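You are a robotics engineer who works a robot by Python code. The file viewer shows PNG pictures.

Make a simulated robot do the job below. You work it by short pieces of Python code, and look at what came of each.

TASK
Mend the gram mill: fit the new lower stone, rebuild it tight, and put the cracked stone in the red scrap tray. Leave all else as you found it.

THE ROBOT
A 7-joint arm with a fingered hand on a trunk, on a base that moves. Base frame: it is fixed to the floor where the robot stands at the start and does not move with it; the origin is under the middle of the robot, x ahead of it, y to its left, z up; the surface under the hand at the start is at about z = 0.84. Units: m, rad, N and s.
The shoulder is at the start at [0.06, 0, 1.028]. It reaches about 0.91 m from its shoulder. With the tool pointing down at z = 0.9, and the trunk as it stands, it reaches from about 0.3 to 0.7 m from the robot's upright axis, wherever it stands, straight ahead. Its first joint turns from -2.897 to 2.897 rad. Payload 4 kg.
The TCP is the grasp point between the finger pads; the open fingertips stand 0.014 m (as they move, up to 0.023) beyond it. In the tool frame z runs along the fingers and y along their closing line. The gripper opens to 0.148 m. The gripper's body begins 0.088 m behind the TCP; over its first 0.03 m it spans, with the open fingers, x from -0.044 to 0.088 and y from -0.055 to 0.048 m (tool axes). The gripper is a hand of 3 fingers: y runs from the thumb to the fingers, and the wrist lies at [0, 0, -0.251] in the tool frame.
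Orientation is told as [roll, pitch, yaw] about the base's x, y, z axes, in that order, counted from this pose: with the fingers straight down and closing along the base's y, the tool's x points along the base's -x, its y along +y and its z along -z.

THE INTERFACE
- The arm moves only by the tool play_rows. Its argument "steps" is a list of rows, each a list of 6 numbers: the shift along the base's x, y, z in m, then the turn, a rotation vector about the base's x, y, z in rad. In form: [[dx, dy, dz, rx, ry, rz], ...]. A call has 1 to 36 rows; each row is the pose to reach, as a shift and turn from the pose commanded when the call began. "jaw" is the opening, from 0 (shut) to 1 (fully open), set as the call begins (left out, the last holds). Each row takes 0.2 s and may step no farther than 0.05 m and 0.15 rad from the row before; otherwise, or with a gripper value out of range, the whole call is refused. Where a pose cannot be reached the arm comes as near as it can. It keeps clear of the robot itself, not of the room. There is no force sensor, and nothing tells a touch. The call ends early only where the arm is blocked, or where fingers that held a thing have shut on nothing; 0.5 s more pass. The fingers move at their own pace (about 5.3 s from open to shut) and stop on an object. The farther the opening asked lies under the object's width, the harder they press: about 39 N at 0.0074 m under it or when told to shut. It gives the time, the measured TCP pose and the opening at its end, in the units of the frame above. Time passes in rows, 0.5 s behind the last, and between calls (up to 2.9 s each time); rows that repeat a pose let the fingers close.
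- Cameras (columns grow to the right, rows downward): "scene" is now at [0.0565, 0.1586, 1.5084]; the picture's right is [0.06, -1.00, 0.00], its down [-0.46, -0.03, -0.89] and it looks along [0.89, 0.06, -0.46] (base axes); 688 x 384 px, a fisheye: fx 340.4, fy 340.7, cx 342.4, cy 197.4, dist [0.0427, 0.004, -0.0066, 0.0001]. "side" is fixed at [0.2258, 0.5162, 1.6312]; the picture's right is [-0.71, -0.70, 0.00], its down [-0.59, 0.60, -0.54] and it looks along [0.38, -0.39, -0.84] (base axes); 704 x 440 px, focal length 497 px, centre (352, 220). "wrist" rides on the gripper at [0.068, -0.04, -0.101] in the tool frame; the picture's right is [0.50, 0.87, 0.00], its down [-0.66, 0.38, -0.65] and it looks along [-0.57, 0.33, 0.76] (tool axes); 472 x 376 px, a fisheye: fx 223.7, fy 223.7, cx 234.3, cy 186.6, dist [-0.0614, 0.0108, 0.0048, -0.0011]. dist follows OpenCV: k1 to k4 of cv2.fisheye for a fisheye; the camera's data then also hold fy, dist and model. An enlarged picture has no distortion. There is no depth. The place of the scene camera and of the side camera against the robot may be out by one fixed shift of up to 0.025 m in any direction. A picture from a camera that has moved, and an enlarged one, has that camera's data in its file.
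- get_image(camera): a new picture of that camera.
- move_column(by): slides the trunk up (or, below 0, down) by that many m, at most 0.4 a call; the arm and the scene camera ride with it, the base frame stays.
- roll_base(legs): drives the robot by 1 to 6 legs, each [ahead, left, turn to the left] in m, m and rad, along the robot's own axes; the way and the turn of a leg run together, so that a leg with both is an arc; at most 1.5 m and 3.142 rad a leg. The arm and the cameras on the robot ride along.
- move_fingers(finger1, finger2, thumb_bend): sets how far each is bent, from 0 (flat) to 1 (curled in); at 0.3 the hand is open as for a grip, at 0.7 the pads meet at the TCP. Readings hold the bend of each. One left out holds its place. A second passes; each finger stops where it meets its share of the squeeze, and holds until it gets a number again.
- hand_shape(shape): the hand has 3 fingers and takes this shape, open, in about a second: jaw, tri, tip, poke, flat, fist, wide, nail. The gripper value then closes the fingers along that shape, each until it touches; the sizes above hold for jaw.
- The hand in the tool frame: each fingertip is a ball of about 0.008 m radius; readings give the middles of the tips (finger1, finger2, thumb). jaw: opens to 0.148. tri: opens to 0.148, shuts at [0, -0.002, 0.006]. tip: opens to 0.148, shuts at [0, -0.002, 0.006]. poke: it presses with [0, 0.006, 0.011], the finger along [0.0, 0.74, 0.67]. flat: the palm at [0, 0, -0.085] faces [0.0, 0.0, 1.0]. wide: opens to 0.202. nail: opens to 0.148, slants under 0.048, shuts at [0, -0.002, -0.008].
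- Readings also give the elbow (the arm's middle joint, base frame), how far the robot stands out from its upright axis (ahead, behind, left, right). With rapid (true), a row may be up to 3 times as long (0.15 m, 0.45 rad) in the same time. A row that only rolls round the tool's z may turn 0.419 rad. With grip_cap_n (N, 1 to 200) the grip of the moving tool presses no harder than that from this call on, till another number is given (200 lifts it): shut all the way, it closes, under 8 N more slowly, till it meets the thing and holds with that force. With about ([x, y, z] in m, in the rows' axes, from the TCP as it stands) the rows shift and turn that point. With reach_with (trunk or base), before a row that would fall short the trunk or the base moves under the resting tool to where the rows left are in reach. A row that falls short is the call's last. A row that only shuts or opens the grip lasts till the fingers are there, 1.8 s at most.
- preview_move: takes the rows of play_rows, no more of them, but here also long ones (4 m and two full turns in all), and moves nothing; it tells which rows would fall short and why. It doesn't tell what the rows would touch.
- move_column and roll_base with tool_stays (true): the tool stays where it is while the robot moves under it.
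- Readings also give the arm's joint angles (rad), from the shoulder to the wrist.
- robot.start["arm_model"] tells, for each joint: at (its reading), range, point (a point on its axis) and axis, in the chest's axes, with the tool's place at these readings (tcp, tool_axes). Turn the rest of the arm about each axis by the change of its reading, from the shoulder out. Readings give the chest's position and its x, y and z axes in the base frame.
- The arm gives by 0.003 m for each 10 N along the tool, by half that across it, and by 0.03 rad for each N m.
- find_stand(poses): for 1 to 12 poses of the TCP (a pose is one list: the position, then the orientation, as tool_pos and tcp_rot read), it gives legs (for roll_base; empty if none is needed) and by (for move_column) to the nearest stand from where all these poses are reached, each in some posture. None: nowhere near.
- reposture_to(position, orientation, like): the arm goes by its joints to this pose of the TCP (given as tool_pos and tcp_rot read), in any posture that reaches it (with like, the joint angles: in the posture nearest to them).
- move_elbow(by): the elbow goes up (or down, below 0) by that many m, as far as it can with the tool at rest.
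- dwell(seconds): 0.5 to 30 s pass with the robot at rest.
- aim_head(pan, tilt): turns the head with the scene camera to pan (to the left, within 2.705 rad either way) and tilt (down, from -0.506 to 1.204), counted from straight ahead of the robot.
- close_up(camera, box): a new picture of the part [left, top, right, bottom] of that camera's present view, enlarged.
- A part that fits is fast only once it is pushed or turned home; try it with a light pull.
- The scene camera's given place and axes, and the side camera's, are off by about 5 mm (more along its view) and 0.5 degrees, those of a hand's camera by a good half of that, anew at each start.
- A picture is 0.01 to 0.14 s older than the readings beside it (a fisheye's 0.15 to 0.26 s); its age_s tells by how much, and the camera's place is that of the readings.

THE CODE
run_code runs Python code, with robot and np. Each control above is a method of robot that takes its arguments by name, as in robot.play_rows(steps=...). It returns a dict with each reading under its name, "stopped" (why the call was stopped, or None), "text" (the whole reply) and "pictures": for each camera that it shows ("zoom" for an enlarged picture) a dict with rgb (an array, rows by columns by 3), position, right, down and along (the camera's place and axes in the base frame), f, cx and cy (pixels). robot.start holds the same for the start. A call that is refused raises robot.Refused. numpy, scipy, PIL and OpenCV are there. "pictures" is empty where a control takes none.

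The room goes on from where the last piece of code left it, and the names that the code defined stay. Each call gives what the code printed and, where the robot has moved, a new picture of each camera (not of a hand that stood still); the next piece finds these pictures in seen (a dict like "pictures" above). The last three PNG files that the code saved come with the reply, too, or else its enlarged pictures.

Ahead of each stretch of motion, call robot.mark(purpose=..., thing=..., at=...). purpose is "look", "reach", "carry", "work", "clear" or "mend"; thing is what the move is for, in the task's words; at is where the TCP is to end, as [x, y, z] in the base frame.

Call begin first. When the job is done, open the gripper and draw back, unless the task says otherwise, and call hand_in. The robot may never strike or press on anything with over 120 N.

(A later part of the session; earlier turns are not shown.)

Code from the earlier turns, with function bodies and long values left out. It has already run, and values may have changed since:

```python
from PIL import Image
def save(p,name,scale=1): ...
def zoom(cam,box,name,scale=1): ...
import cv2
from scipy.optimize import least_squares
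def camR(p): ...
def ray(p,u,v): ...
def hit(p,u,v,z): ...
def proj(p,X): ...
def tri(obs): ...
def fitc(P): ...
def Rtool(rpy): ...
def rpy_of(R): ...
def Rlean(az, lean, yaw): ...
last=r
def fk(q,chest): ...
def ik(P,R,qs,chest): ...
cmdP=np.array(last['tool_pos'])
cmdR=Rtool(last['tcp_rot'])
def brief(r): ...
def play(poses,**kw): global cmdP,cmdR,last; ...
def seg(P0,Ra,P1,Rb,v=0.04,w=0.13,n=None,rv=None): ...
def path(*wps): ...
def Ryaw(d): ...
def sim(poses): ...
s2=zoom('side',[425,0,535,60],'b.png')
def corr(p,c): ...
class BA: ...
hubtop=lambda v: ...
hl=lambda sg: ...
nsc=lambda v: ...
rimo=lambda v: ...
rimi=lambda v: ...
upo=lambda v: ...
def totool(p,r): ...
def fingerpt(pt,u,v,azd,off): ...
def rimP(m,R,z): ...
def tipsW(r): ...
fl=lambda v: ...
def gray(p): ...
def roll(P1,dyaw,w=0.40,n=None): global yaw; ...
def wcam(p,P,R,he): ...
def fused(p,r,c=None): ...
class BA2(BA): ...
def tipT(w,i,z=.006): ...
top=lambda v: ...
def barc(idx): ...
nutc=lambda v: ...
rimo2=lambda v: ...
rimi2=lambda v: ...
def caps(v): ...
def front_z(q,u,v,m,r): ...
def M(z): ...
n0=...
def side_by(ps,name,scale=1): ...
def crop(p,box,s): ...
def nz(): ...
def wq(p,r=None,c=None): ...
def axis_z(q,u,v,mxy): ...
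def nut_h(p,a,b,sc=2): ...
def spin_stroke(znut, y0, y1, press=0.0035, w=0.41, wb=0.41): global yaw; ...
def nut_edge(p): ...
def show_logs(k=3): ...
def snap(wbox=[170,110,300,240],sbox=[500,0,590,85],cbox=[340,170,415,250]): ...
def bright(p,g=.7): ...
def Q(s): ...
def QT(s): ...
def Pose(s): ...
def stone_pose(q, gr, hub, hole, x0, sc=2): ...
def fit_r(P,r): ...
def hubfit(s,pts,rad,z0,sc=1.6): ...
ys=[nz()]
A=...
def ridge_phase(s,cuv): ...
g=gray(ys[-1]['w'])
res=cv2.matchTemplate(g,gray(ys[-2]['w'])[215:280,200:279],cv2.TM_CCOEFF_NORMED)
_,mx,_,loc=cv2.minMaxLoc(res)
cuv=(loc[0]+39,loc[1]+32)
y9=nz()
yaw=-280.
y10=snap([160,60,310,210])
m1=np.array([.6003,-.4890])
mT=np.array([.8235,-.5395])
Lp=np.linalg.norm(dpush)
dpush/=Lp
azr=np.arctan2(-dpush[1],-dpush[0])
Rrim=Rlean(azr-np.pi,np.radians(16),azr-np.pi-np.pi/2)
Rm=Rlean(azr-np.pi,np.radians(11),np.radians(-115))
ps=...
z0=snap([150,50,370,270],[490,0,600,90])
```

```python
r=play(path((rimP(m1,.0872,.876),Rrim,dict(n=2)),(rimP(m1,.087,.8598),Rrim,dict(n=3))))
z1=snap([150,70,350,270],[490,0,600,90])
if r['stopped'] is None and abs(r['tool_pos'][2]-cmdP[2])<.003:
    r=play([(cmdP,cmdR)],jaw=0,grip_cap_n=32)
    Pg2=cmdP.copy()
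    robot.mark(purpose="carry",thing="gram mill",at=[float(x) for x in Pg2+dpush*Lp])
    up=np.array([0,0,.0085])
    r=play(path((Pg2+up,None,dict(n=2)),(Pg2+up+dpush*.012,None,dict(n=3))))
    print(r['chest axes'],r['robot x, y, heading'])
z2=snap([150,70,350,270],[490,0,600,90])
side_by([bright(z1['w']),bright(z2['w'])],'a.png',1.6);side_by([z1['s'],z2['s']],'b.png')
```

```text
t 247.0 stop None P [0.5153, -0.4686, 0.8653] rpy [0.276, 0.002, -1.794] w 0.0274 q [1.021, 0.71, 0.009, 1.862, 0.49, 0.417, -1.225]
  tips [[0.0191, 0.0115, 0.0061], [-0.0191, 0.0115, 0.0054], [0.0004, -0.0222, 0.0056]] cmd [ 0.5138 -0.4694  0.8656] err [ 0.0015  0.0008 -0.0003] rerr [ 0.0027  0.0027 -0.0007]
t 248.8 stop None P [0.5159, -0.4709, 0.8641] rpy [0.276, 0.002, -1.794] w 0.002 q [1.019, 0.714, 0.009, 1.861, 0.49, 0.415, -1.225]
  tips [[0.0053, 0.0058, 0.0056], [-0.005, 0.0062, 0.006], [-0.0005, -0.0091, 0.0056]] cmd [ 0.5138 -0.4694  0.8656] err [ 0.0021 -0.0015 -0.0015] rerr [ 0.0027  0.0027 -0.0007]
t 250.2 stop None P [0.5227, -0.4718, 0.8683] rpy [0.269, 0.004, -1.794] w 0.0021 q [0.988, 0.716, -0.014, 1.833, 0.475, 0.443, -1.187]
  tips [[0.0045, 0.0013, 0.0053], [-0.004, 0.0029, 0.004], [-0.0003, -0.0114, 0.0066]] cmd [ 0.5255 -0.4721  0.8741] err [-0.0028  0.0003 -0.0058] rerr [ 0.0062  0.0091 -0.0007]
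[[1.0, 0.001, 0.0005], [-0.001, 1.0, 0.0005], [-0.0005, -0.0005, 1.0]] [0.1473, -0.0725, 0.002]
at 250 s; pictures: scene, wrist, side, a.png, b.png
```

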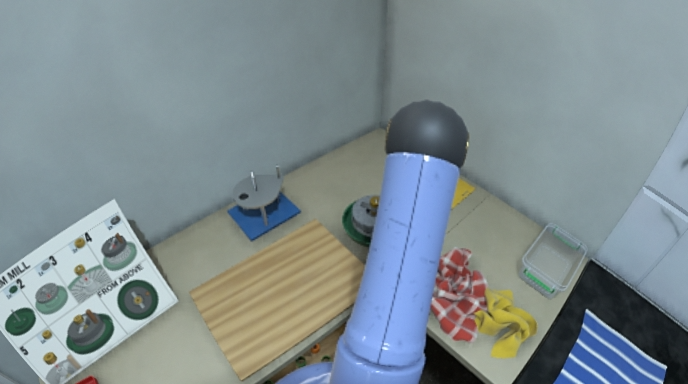

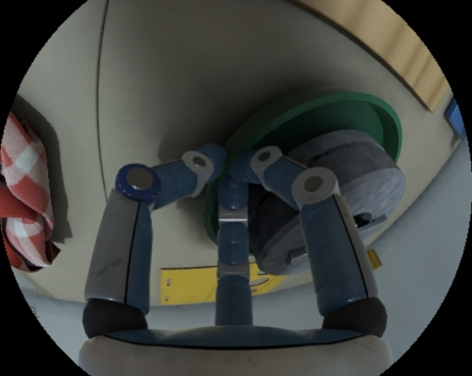

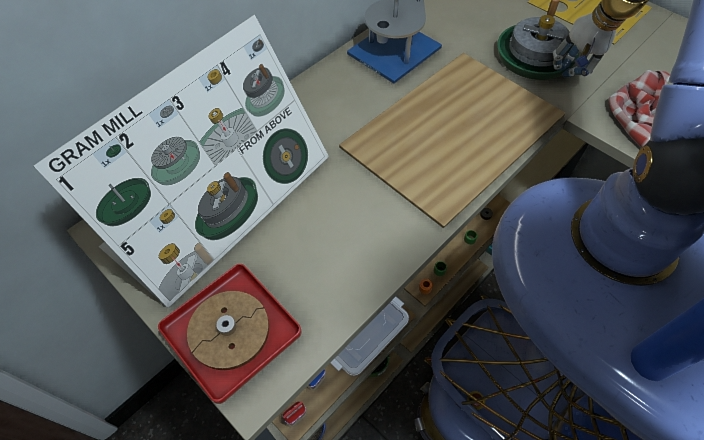

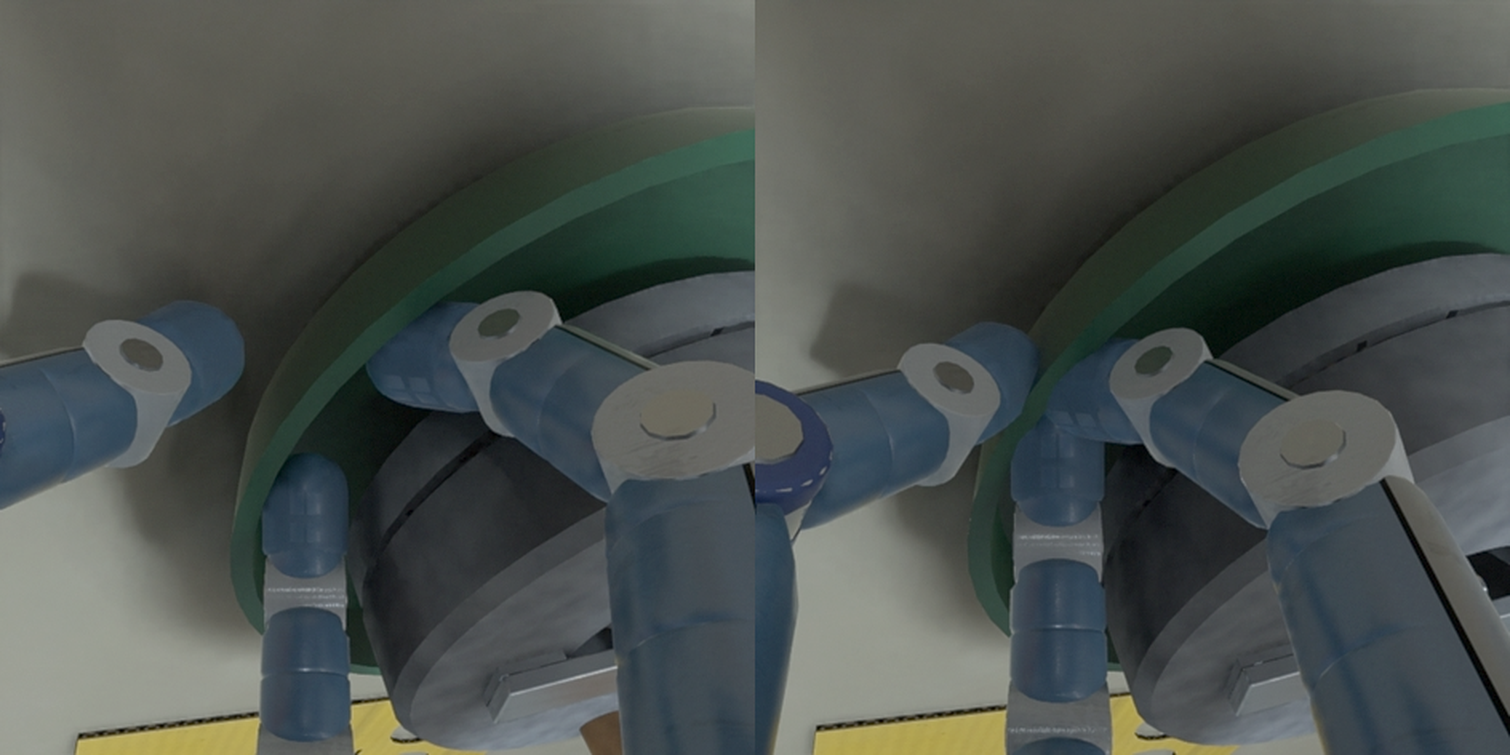

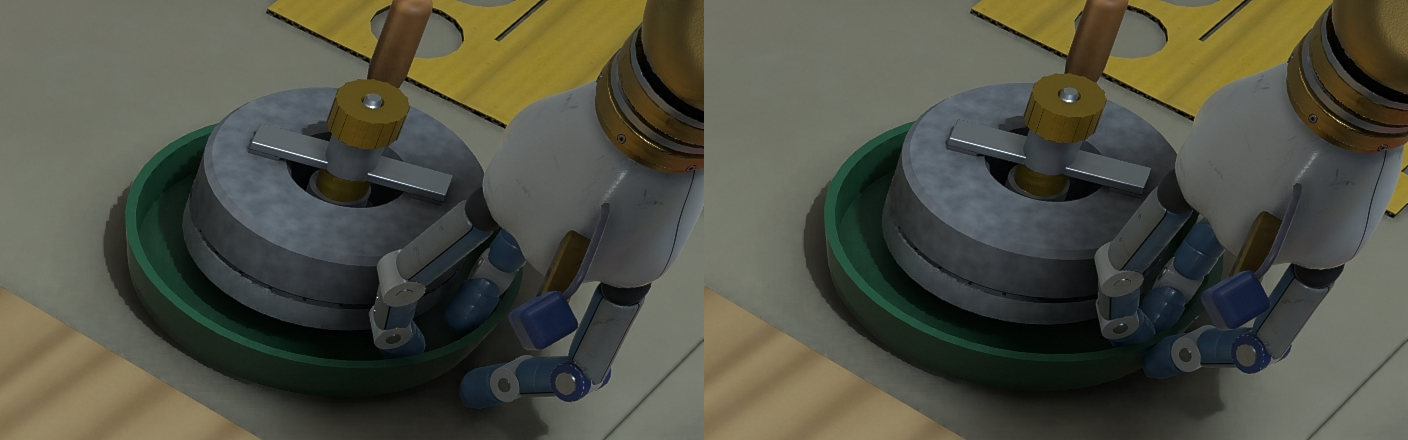

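```python
def mill_dir():
    p=robot.close_up(camera='wrist',box=[290,60,425,195])['pictures']['zoom'];q=wq(p,last)
    im=cv2.GaussianBlur(np.asarray(p['rgb']).astype('float32'),(0,0),1.2);msk=(im[...,1]>1.35*im[...,0]+2)&(im[...,1]>1.1*im[...,2])
    pts=[]
    for v in range(0,472,4):
        w=np.where(msk[v])[0]
        if len(w)>5 and w.max()<468:pts.append((w.max(),v))
    pts=np.array(pts);pts=pts[3:-4]
    H=np.array([hit(q,u,v,.868)[:2] for u,v in pts])
    T=tipsW(last);pin=((T[0]+T[1])/4+T[2]/2)[:2]
    s=least_squares(lambda c:np.r_[np.linalg.norm(H-c,axis=1)-.0928,3*(np.linalg.norm(c-pin)-.0885)]*1000,pin+dpush[:2]*.088,loss='soft_l1')
    d=s.x-pin;a=np.degrees(np.arctan2(d[1],d[0]));print('mill',s.x,'dir',round(a,1),'res',round(float(np.median(np.abs(s.fun))),2),len(H))
    return s.x,a,pin
c_,a0_,_=mill_dir()
r=play(path((Pg2+up+dpush*.08,None,dict(n=7))))
c_,a_,pin=mill_dir();print(r['chest axes'])
z3=snap([150,70,350,270],[460,0,590,90])
side_by([bright(z2['w']),bright(z3['w'])],'a.png',1.6);save(z3['s'],'b.png')
```

```text
mill [ 0.6    -0.4899] dir -13.2 res 0.52 29
t 252.1 stop None P [0.5881, -0.4853, 0.8687] rpy [0.267, 0.004, -1.792] w 0.0018 q [0.829, 0.819, -0.105, 1.613, 0.475, 0.552, -1.054]
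  tips [[0.0054, -0.0001, 0.004], [-0.004, 0.0012, 0.0041], [0.0006, -0.0134, 0.0073]] cmd [ 0.5919 -0.4871  0.8741] err [-0.0038  0.0018 -0.0054] rerr [0.0066 0.0111 0.0013]
mill [ 0.6681 -0.5066] dir -15.2 res 0.47 28
[[1.0, 0.0015, 0.0003], [-0.0015, 1.0, 0.0005], [-0.0003, -0.0005, 1.0]]
at 252 s; pictures: scene, wrist, side, a.png, b.png
```

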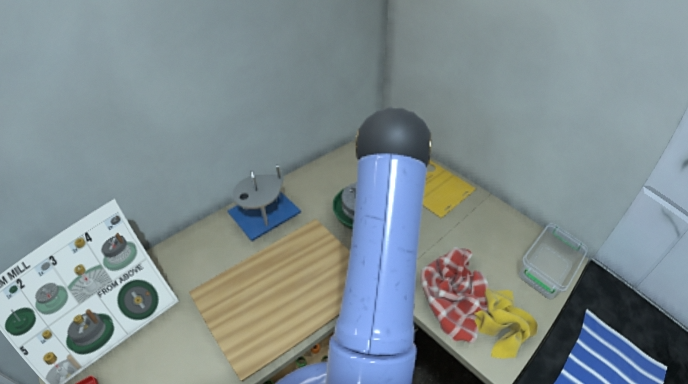

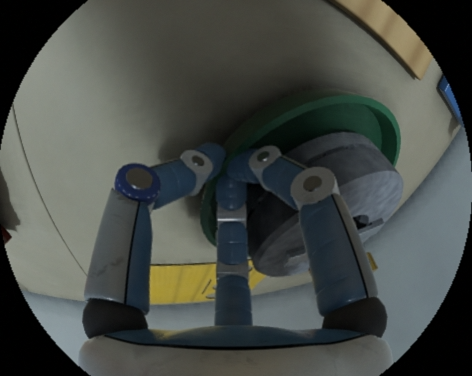

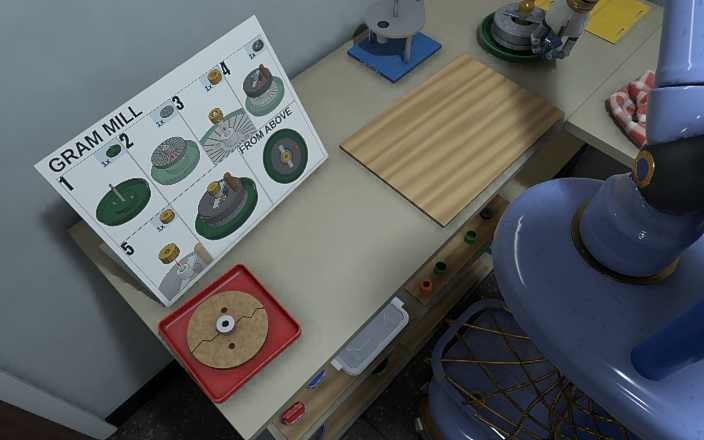

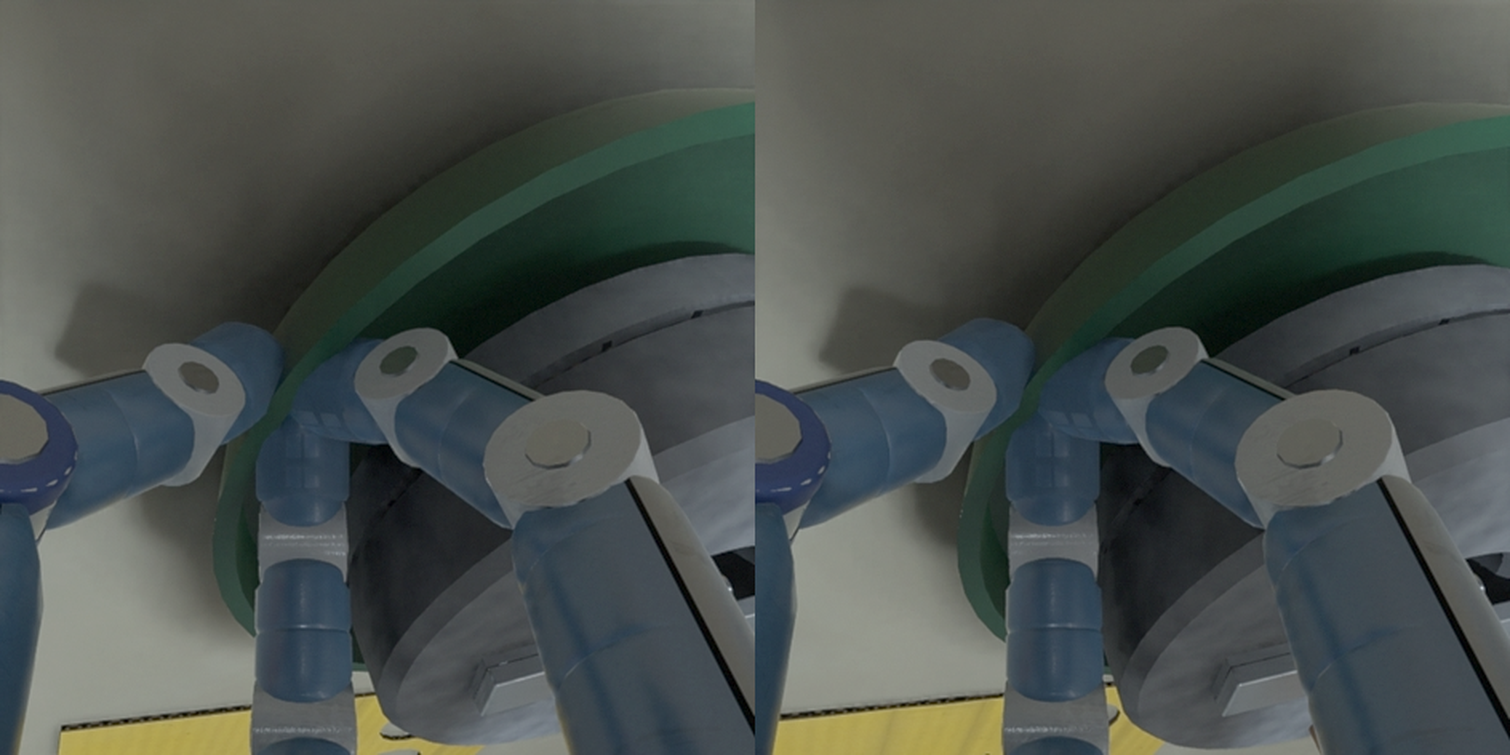

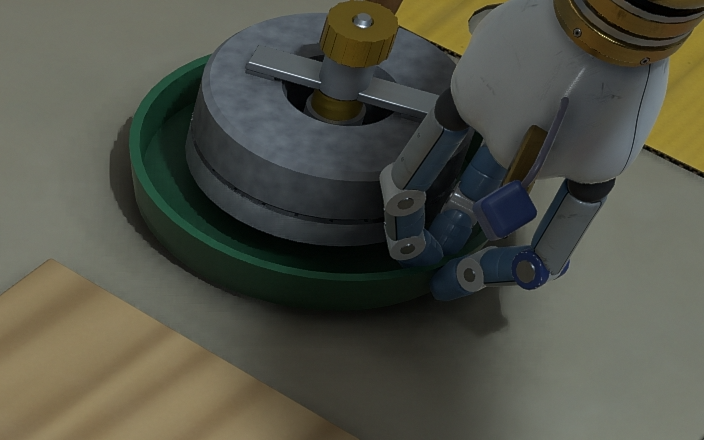

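```python
def steer(a_,Ls):
    h=np.radians(a_+1.6*(a_+12.2))
    return play(path((cmdP+Ls*np.array([np.cos(h),np.sin(h),0]),None,dict(v=.012))))
r=steer(a_,.08);c_,a_,pin=mill_dir()
if r['stopped'] is None and abs(a_+12.5)<8:
    rem=float((mT-c_)@dpush[:2])-.002;print('rem',rem)
    r=steer(a_,min(rem,.085));c_,a_,pin=mill_dir()
z4=snap([150,70,350,270],[425,0,535,60])
save(bright(z4['w']),'a.png',1.6);side_by([s2,z4['s']],'b.png')
```

```text
t 254.0 stop None P [0.6626, -0.5154, 0.869] rpy [0.262, 0.002, -1.792] w 0.0017 q [0.742, 1.005, -0.162, 1.23, 0.429, 0.738, -0.887]
  tips [[0.0055, -0.0008, 0.0037], [-0.0046, -0.0001, 0.0033], [0.0004, -0.0152, 0.0081]] cmd [ 0.667  -0.5146  0.8741] err [-0.0044 -0.0008 -0.0051] rerr [0.0057 0.0164 0.0013]
mill [ 0.7423 -0.5291] dir -10.3 res 0.37 31
rem 0.07951855410902768
t 255.9 stop None P [0.7409, -0.5249, 0.8674] rpy [0.262, 0.0, -1.794] w 0.0029 q [0.682, 1.248, -0.206, 0.726, 0.389, 0.974, -0.689]
  tips [[0.0047, -0.0016, 0.0045], [-0.0036, -0.0018, 0.0032], [-0.0004, -0.0155, 0.0078]] cmd [ 0.7459 -0.5245  0.8741] err [-0.005  -0.0004 -0.0067] rerr [ 0.0038  0.0168 -0.0007]
mill [ 0.8165 -0.5431] dir -13.5 res 0.43 31
at 256 s; pictures: scene, wrist, side, a.png, b.png
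```

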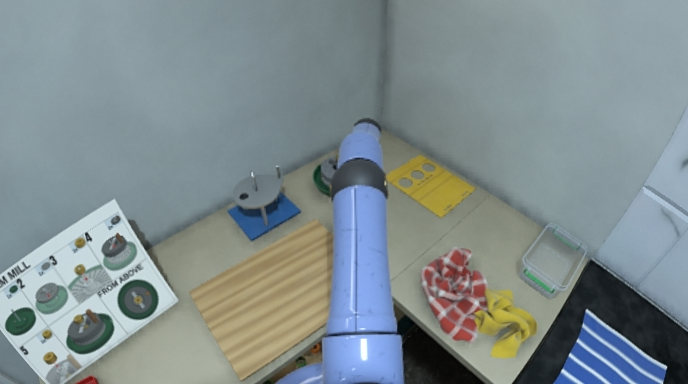

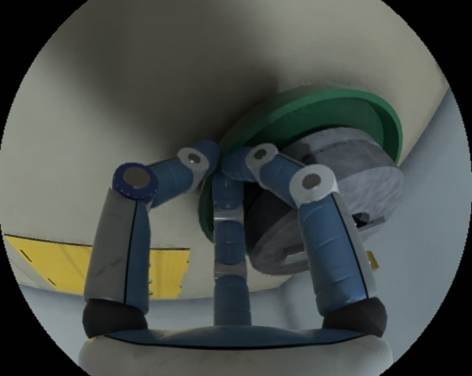

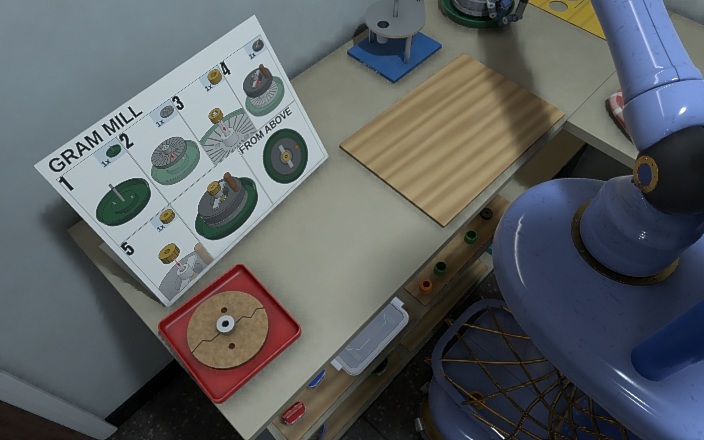

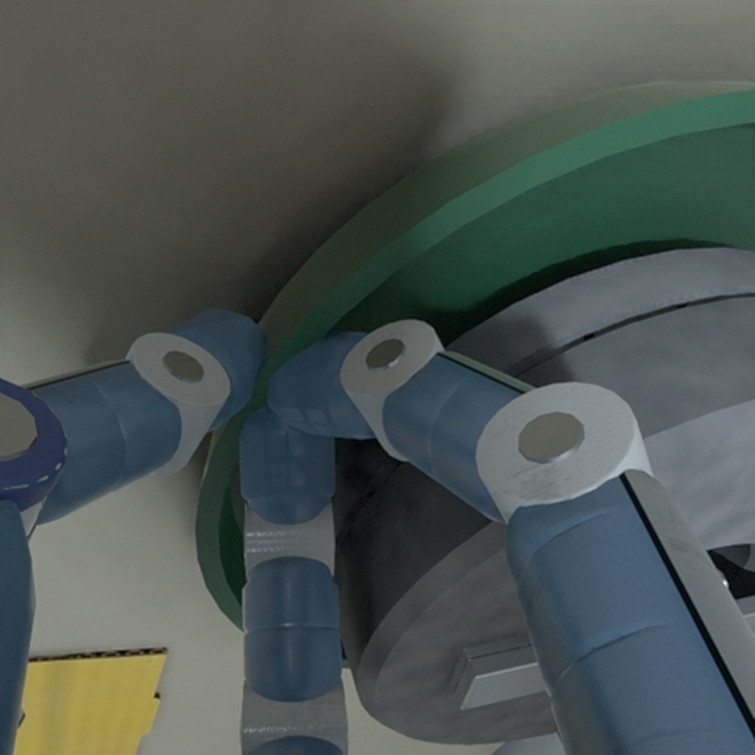

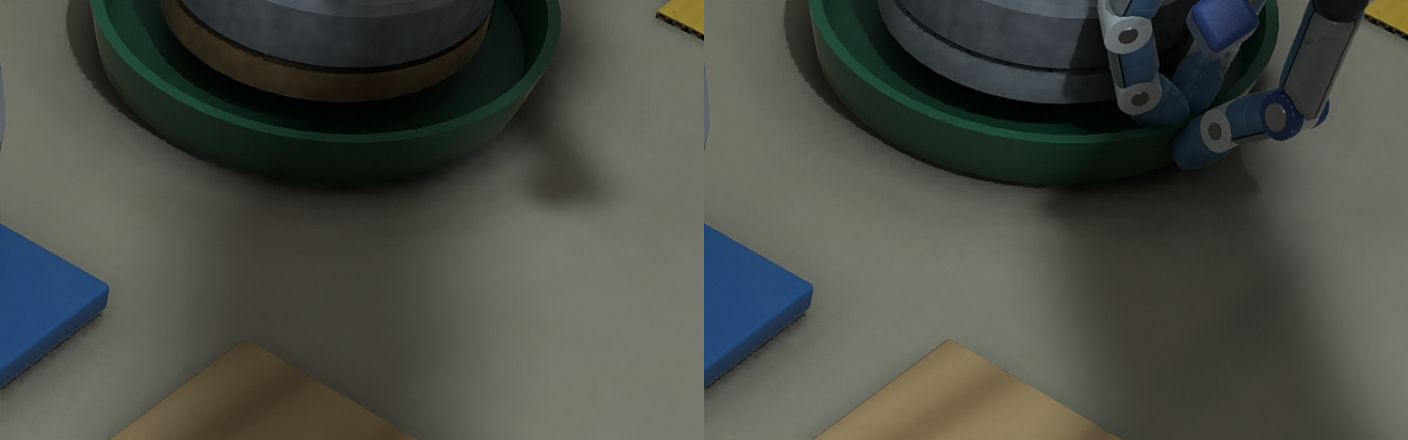

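```python
Pend=np.r_[(cmdP-dpush*.0125)[:2],Pg2[2]]
r=play(path((Pend,None,dict(n=3))))
robot.mark(purpose="clear",thing="gram mill",at=[.66,-.47,1.04])
r=play([(cmdP,cmdR)],jaw=.028/.148)
z5=snap([150,70,350,270],[425,0,535,60])
r=play(path((Pend+[0,0,.02],None,dict(n=2)),(Pend-dpush*.01+[0,0,.07],None,dict(n=2))))
if r['stopped'] is None:
    r=play(path(([.66,-.47,1.04],None,dict(n=14))),jaw=1.0,grip_cap_n=200)
f1=zoom('wrist',[225,50,365,190],'a.png',2)
f2=zoom('scene',[295,135,365,205],'b.png')
f3=robot.close_up(camera='side',box=[425,0,535,60])['pictures']['zoom'];f4=robot.close_up(camera='side',box=[150,255,310,410])['pictures']['zoom']
side_by([f3,f4],'c.png')
```

```text
t 256.9 stop None P [0.7368, -0.5231, 0.8662] rpy [0.28, -0.005, -1.791] w 0.0022 q [0.686, 1.206, -0.19, 0.82, 0.4, 0.906, -0.724]
  tips [[0.0057, 0.0024, 0.0038], [-0.0042, 0.0023, 0.0034], [-0.0004, -0.0118, 0.0079]] cmd [ 0.7337 -0.5217  0.8656] err [ 0.0031 -0.0014  0.0006] rerr [-0.005   0.0004  0.0023]
t 258.5 stop None P [0.7351, -0.5235, 0.8638] rpy [0.277, -0.001, -1.794] w 0.029 q [0.686, 1.206, -0.188, 0.829, 0.401, 0.901, -0.728]
  tips [[0.0192, 0.0109, 0.0058], [-0.0195, 0.0114, 0.0053], [-0.0006, -0.0223, 0.0054]] cmd [ 0.7337 -0.5217  0.8656] err [ 0.0014 -0.0018 -0.0018] rerr [-0.0005  0.0024 -0.0007]
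t 259.7 stop None P [0.7252, -0.5201, 0.935] rpy [0.277, -0.001, -1.796] w 0.0289 q [0.682, 1.058, -0.197, 0.904, 0.38, 0.976, -0.717]
  tips [[0.0189, 0.0116, 0.0062], [-0.0195, 0.0114, 0.0053], [-0.0006, -0.0223, 0.0054]] cmd [ 0.7239 -0.5195  0.9356] err [ 0.0013 -0.0006 -0.0006] rerr [-0.0005  0.0024 -0.0027]
t 262.9 stop None P [0.6615, -0.4696, 1.0398] rpy [0.279, -0.001, -1.794] w 0.1476 q [0.651, 0.656, -0.213, 1.325, 0.346, 0.962, -0.75]
  tips [[0.0714, 0.041, 0.0056], [-0.0713, 0.0407, 0.006], [0.0, -0.0824, 0.0056]] cmd [ 0.66 -0.47  1.04] err [ 0.0015  0.0004 -0.0002] rerr [-0.0009  0.0005 -0.0007]
at 263 s; pictures: scene, wrist, side, a.png, b.png, c.png
```

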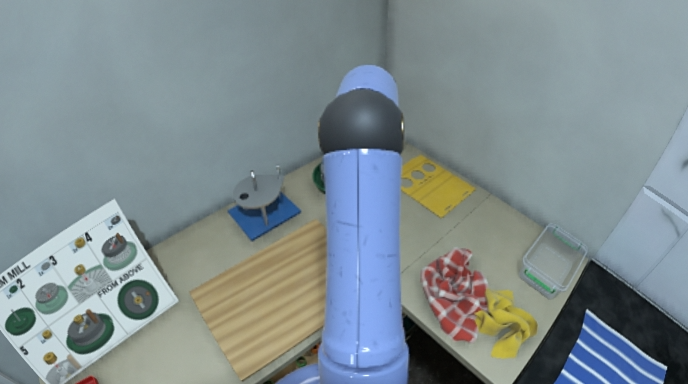

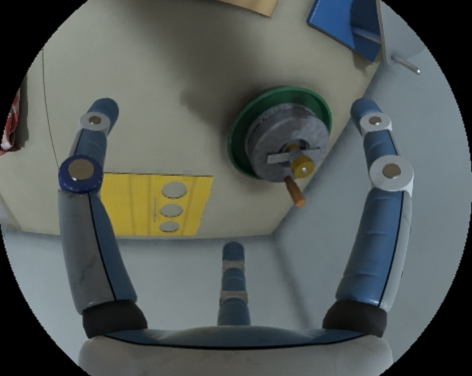

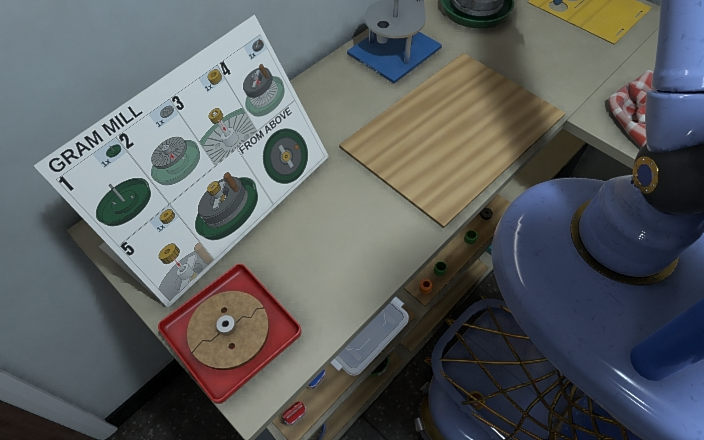

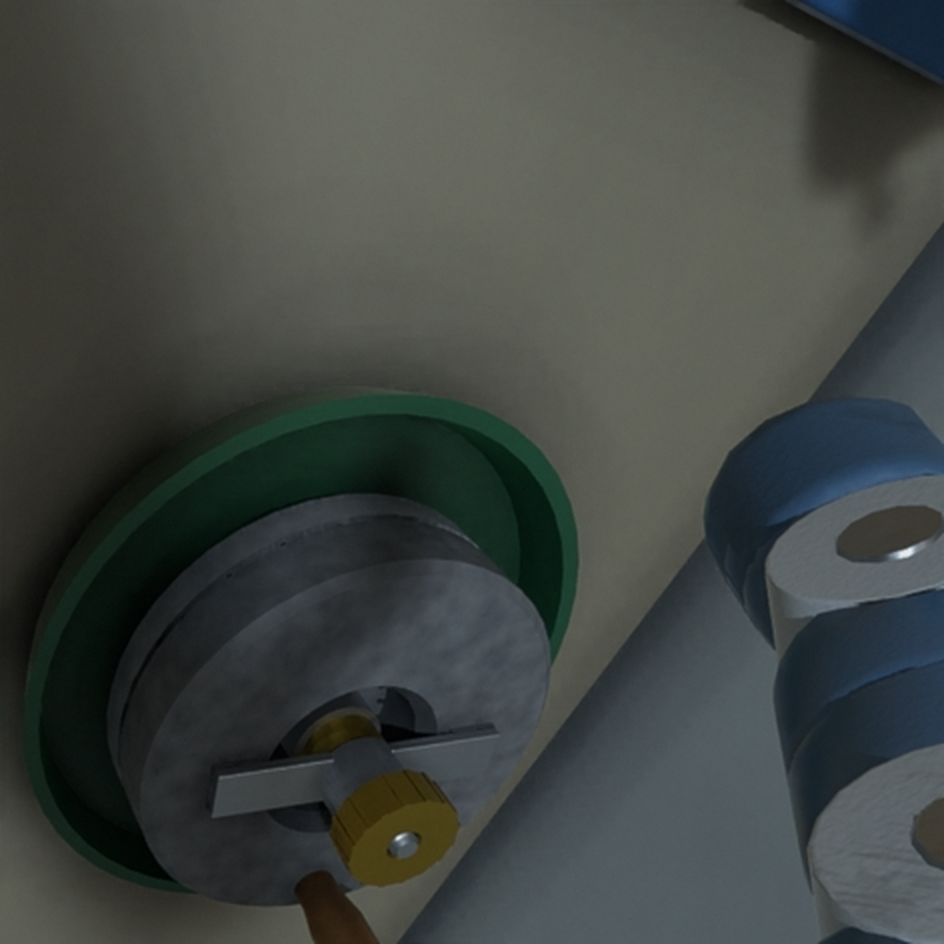

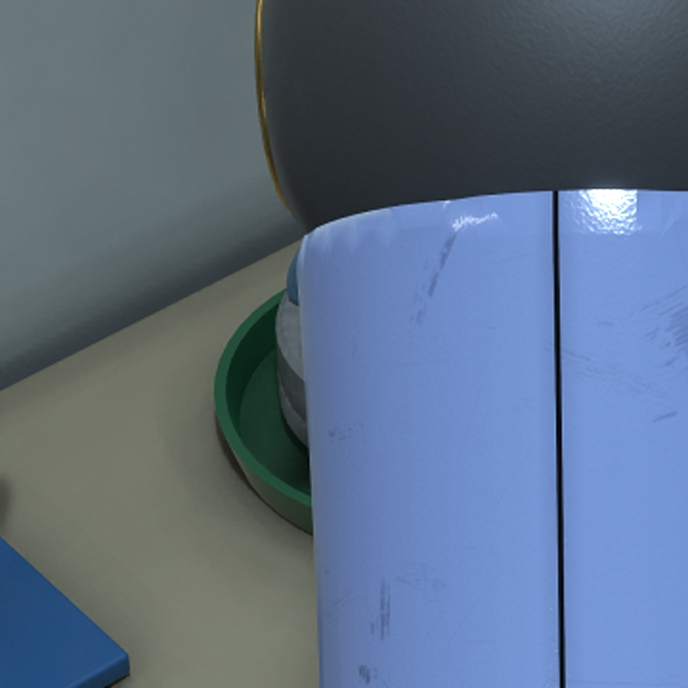

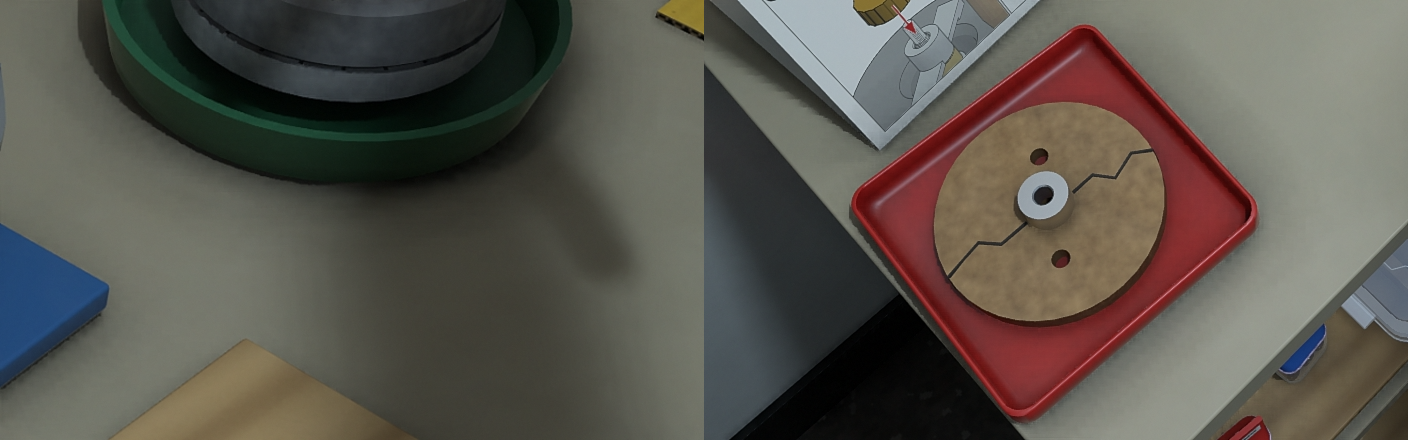

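Request:
hand_in()

```text
Handed in.
```

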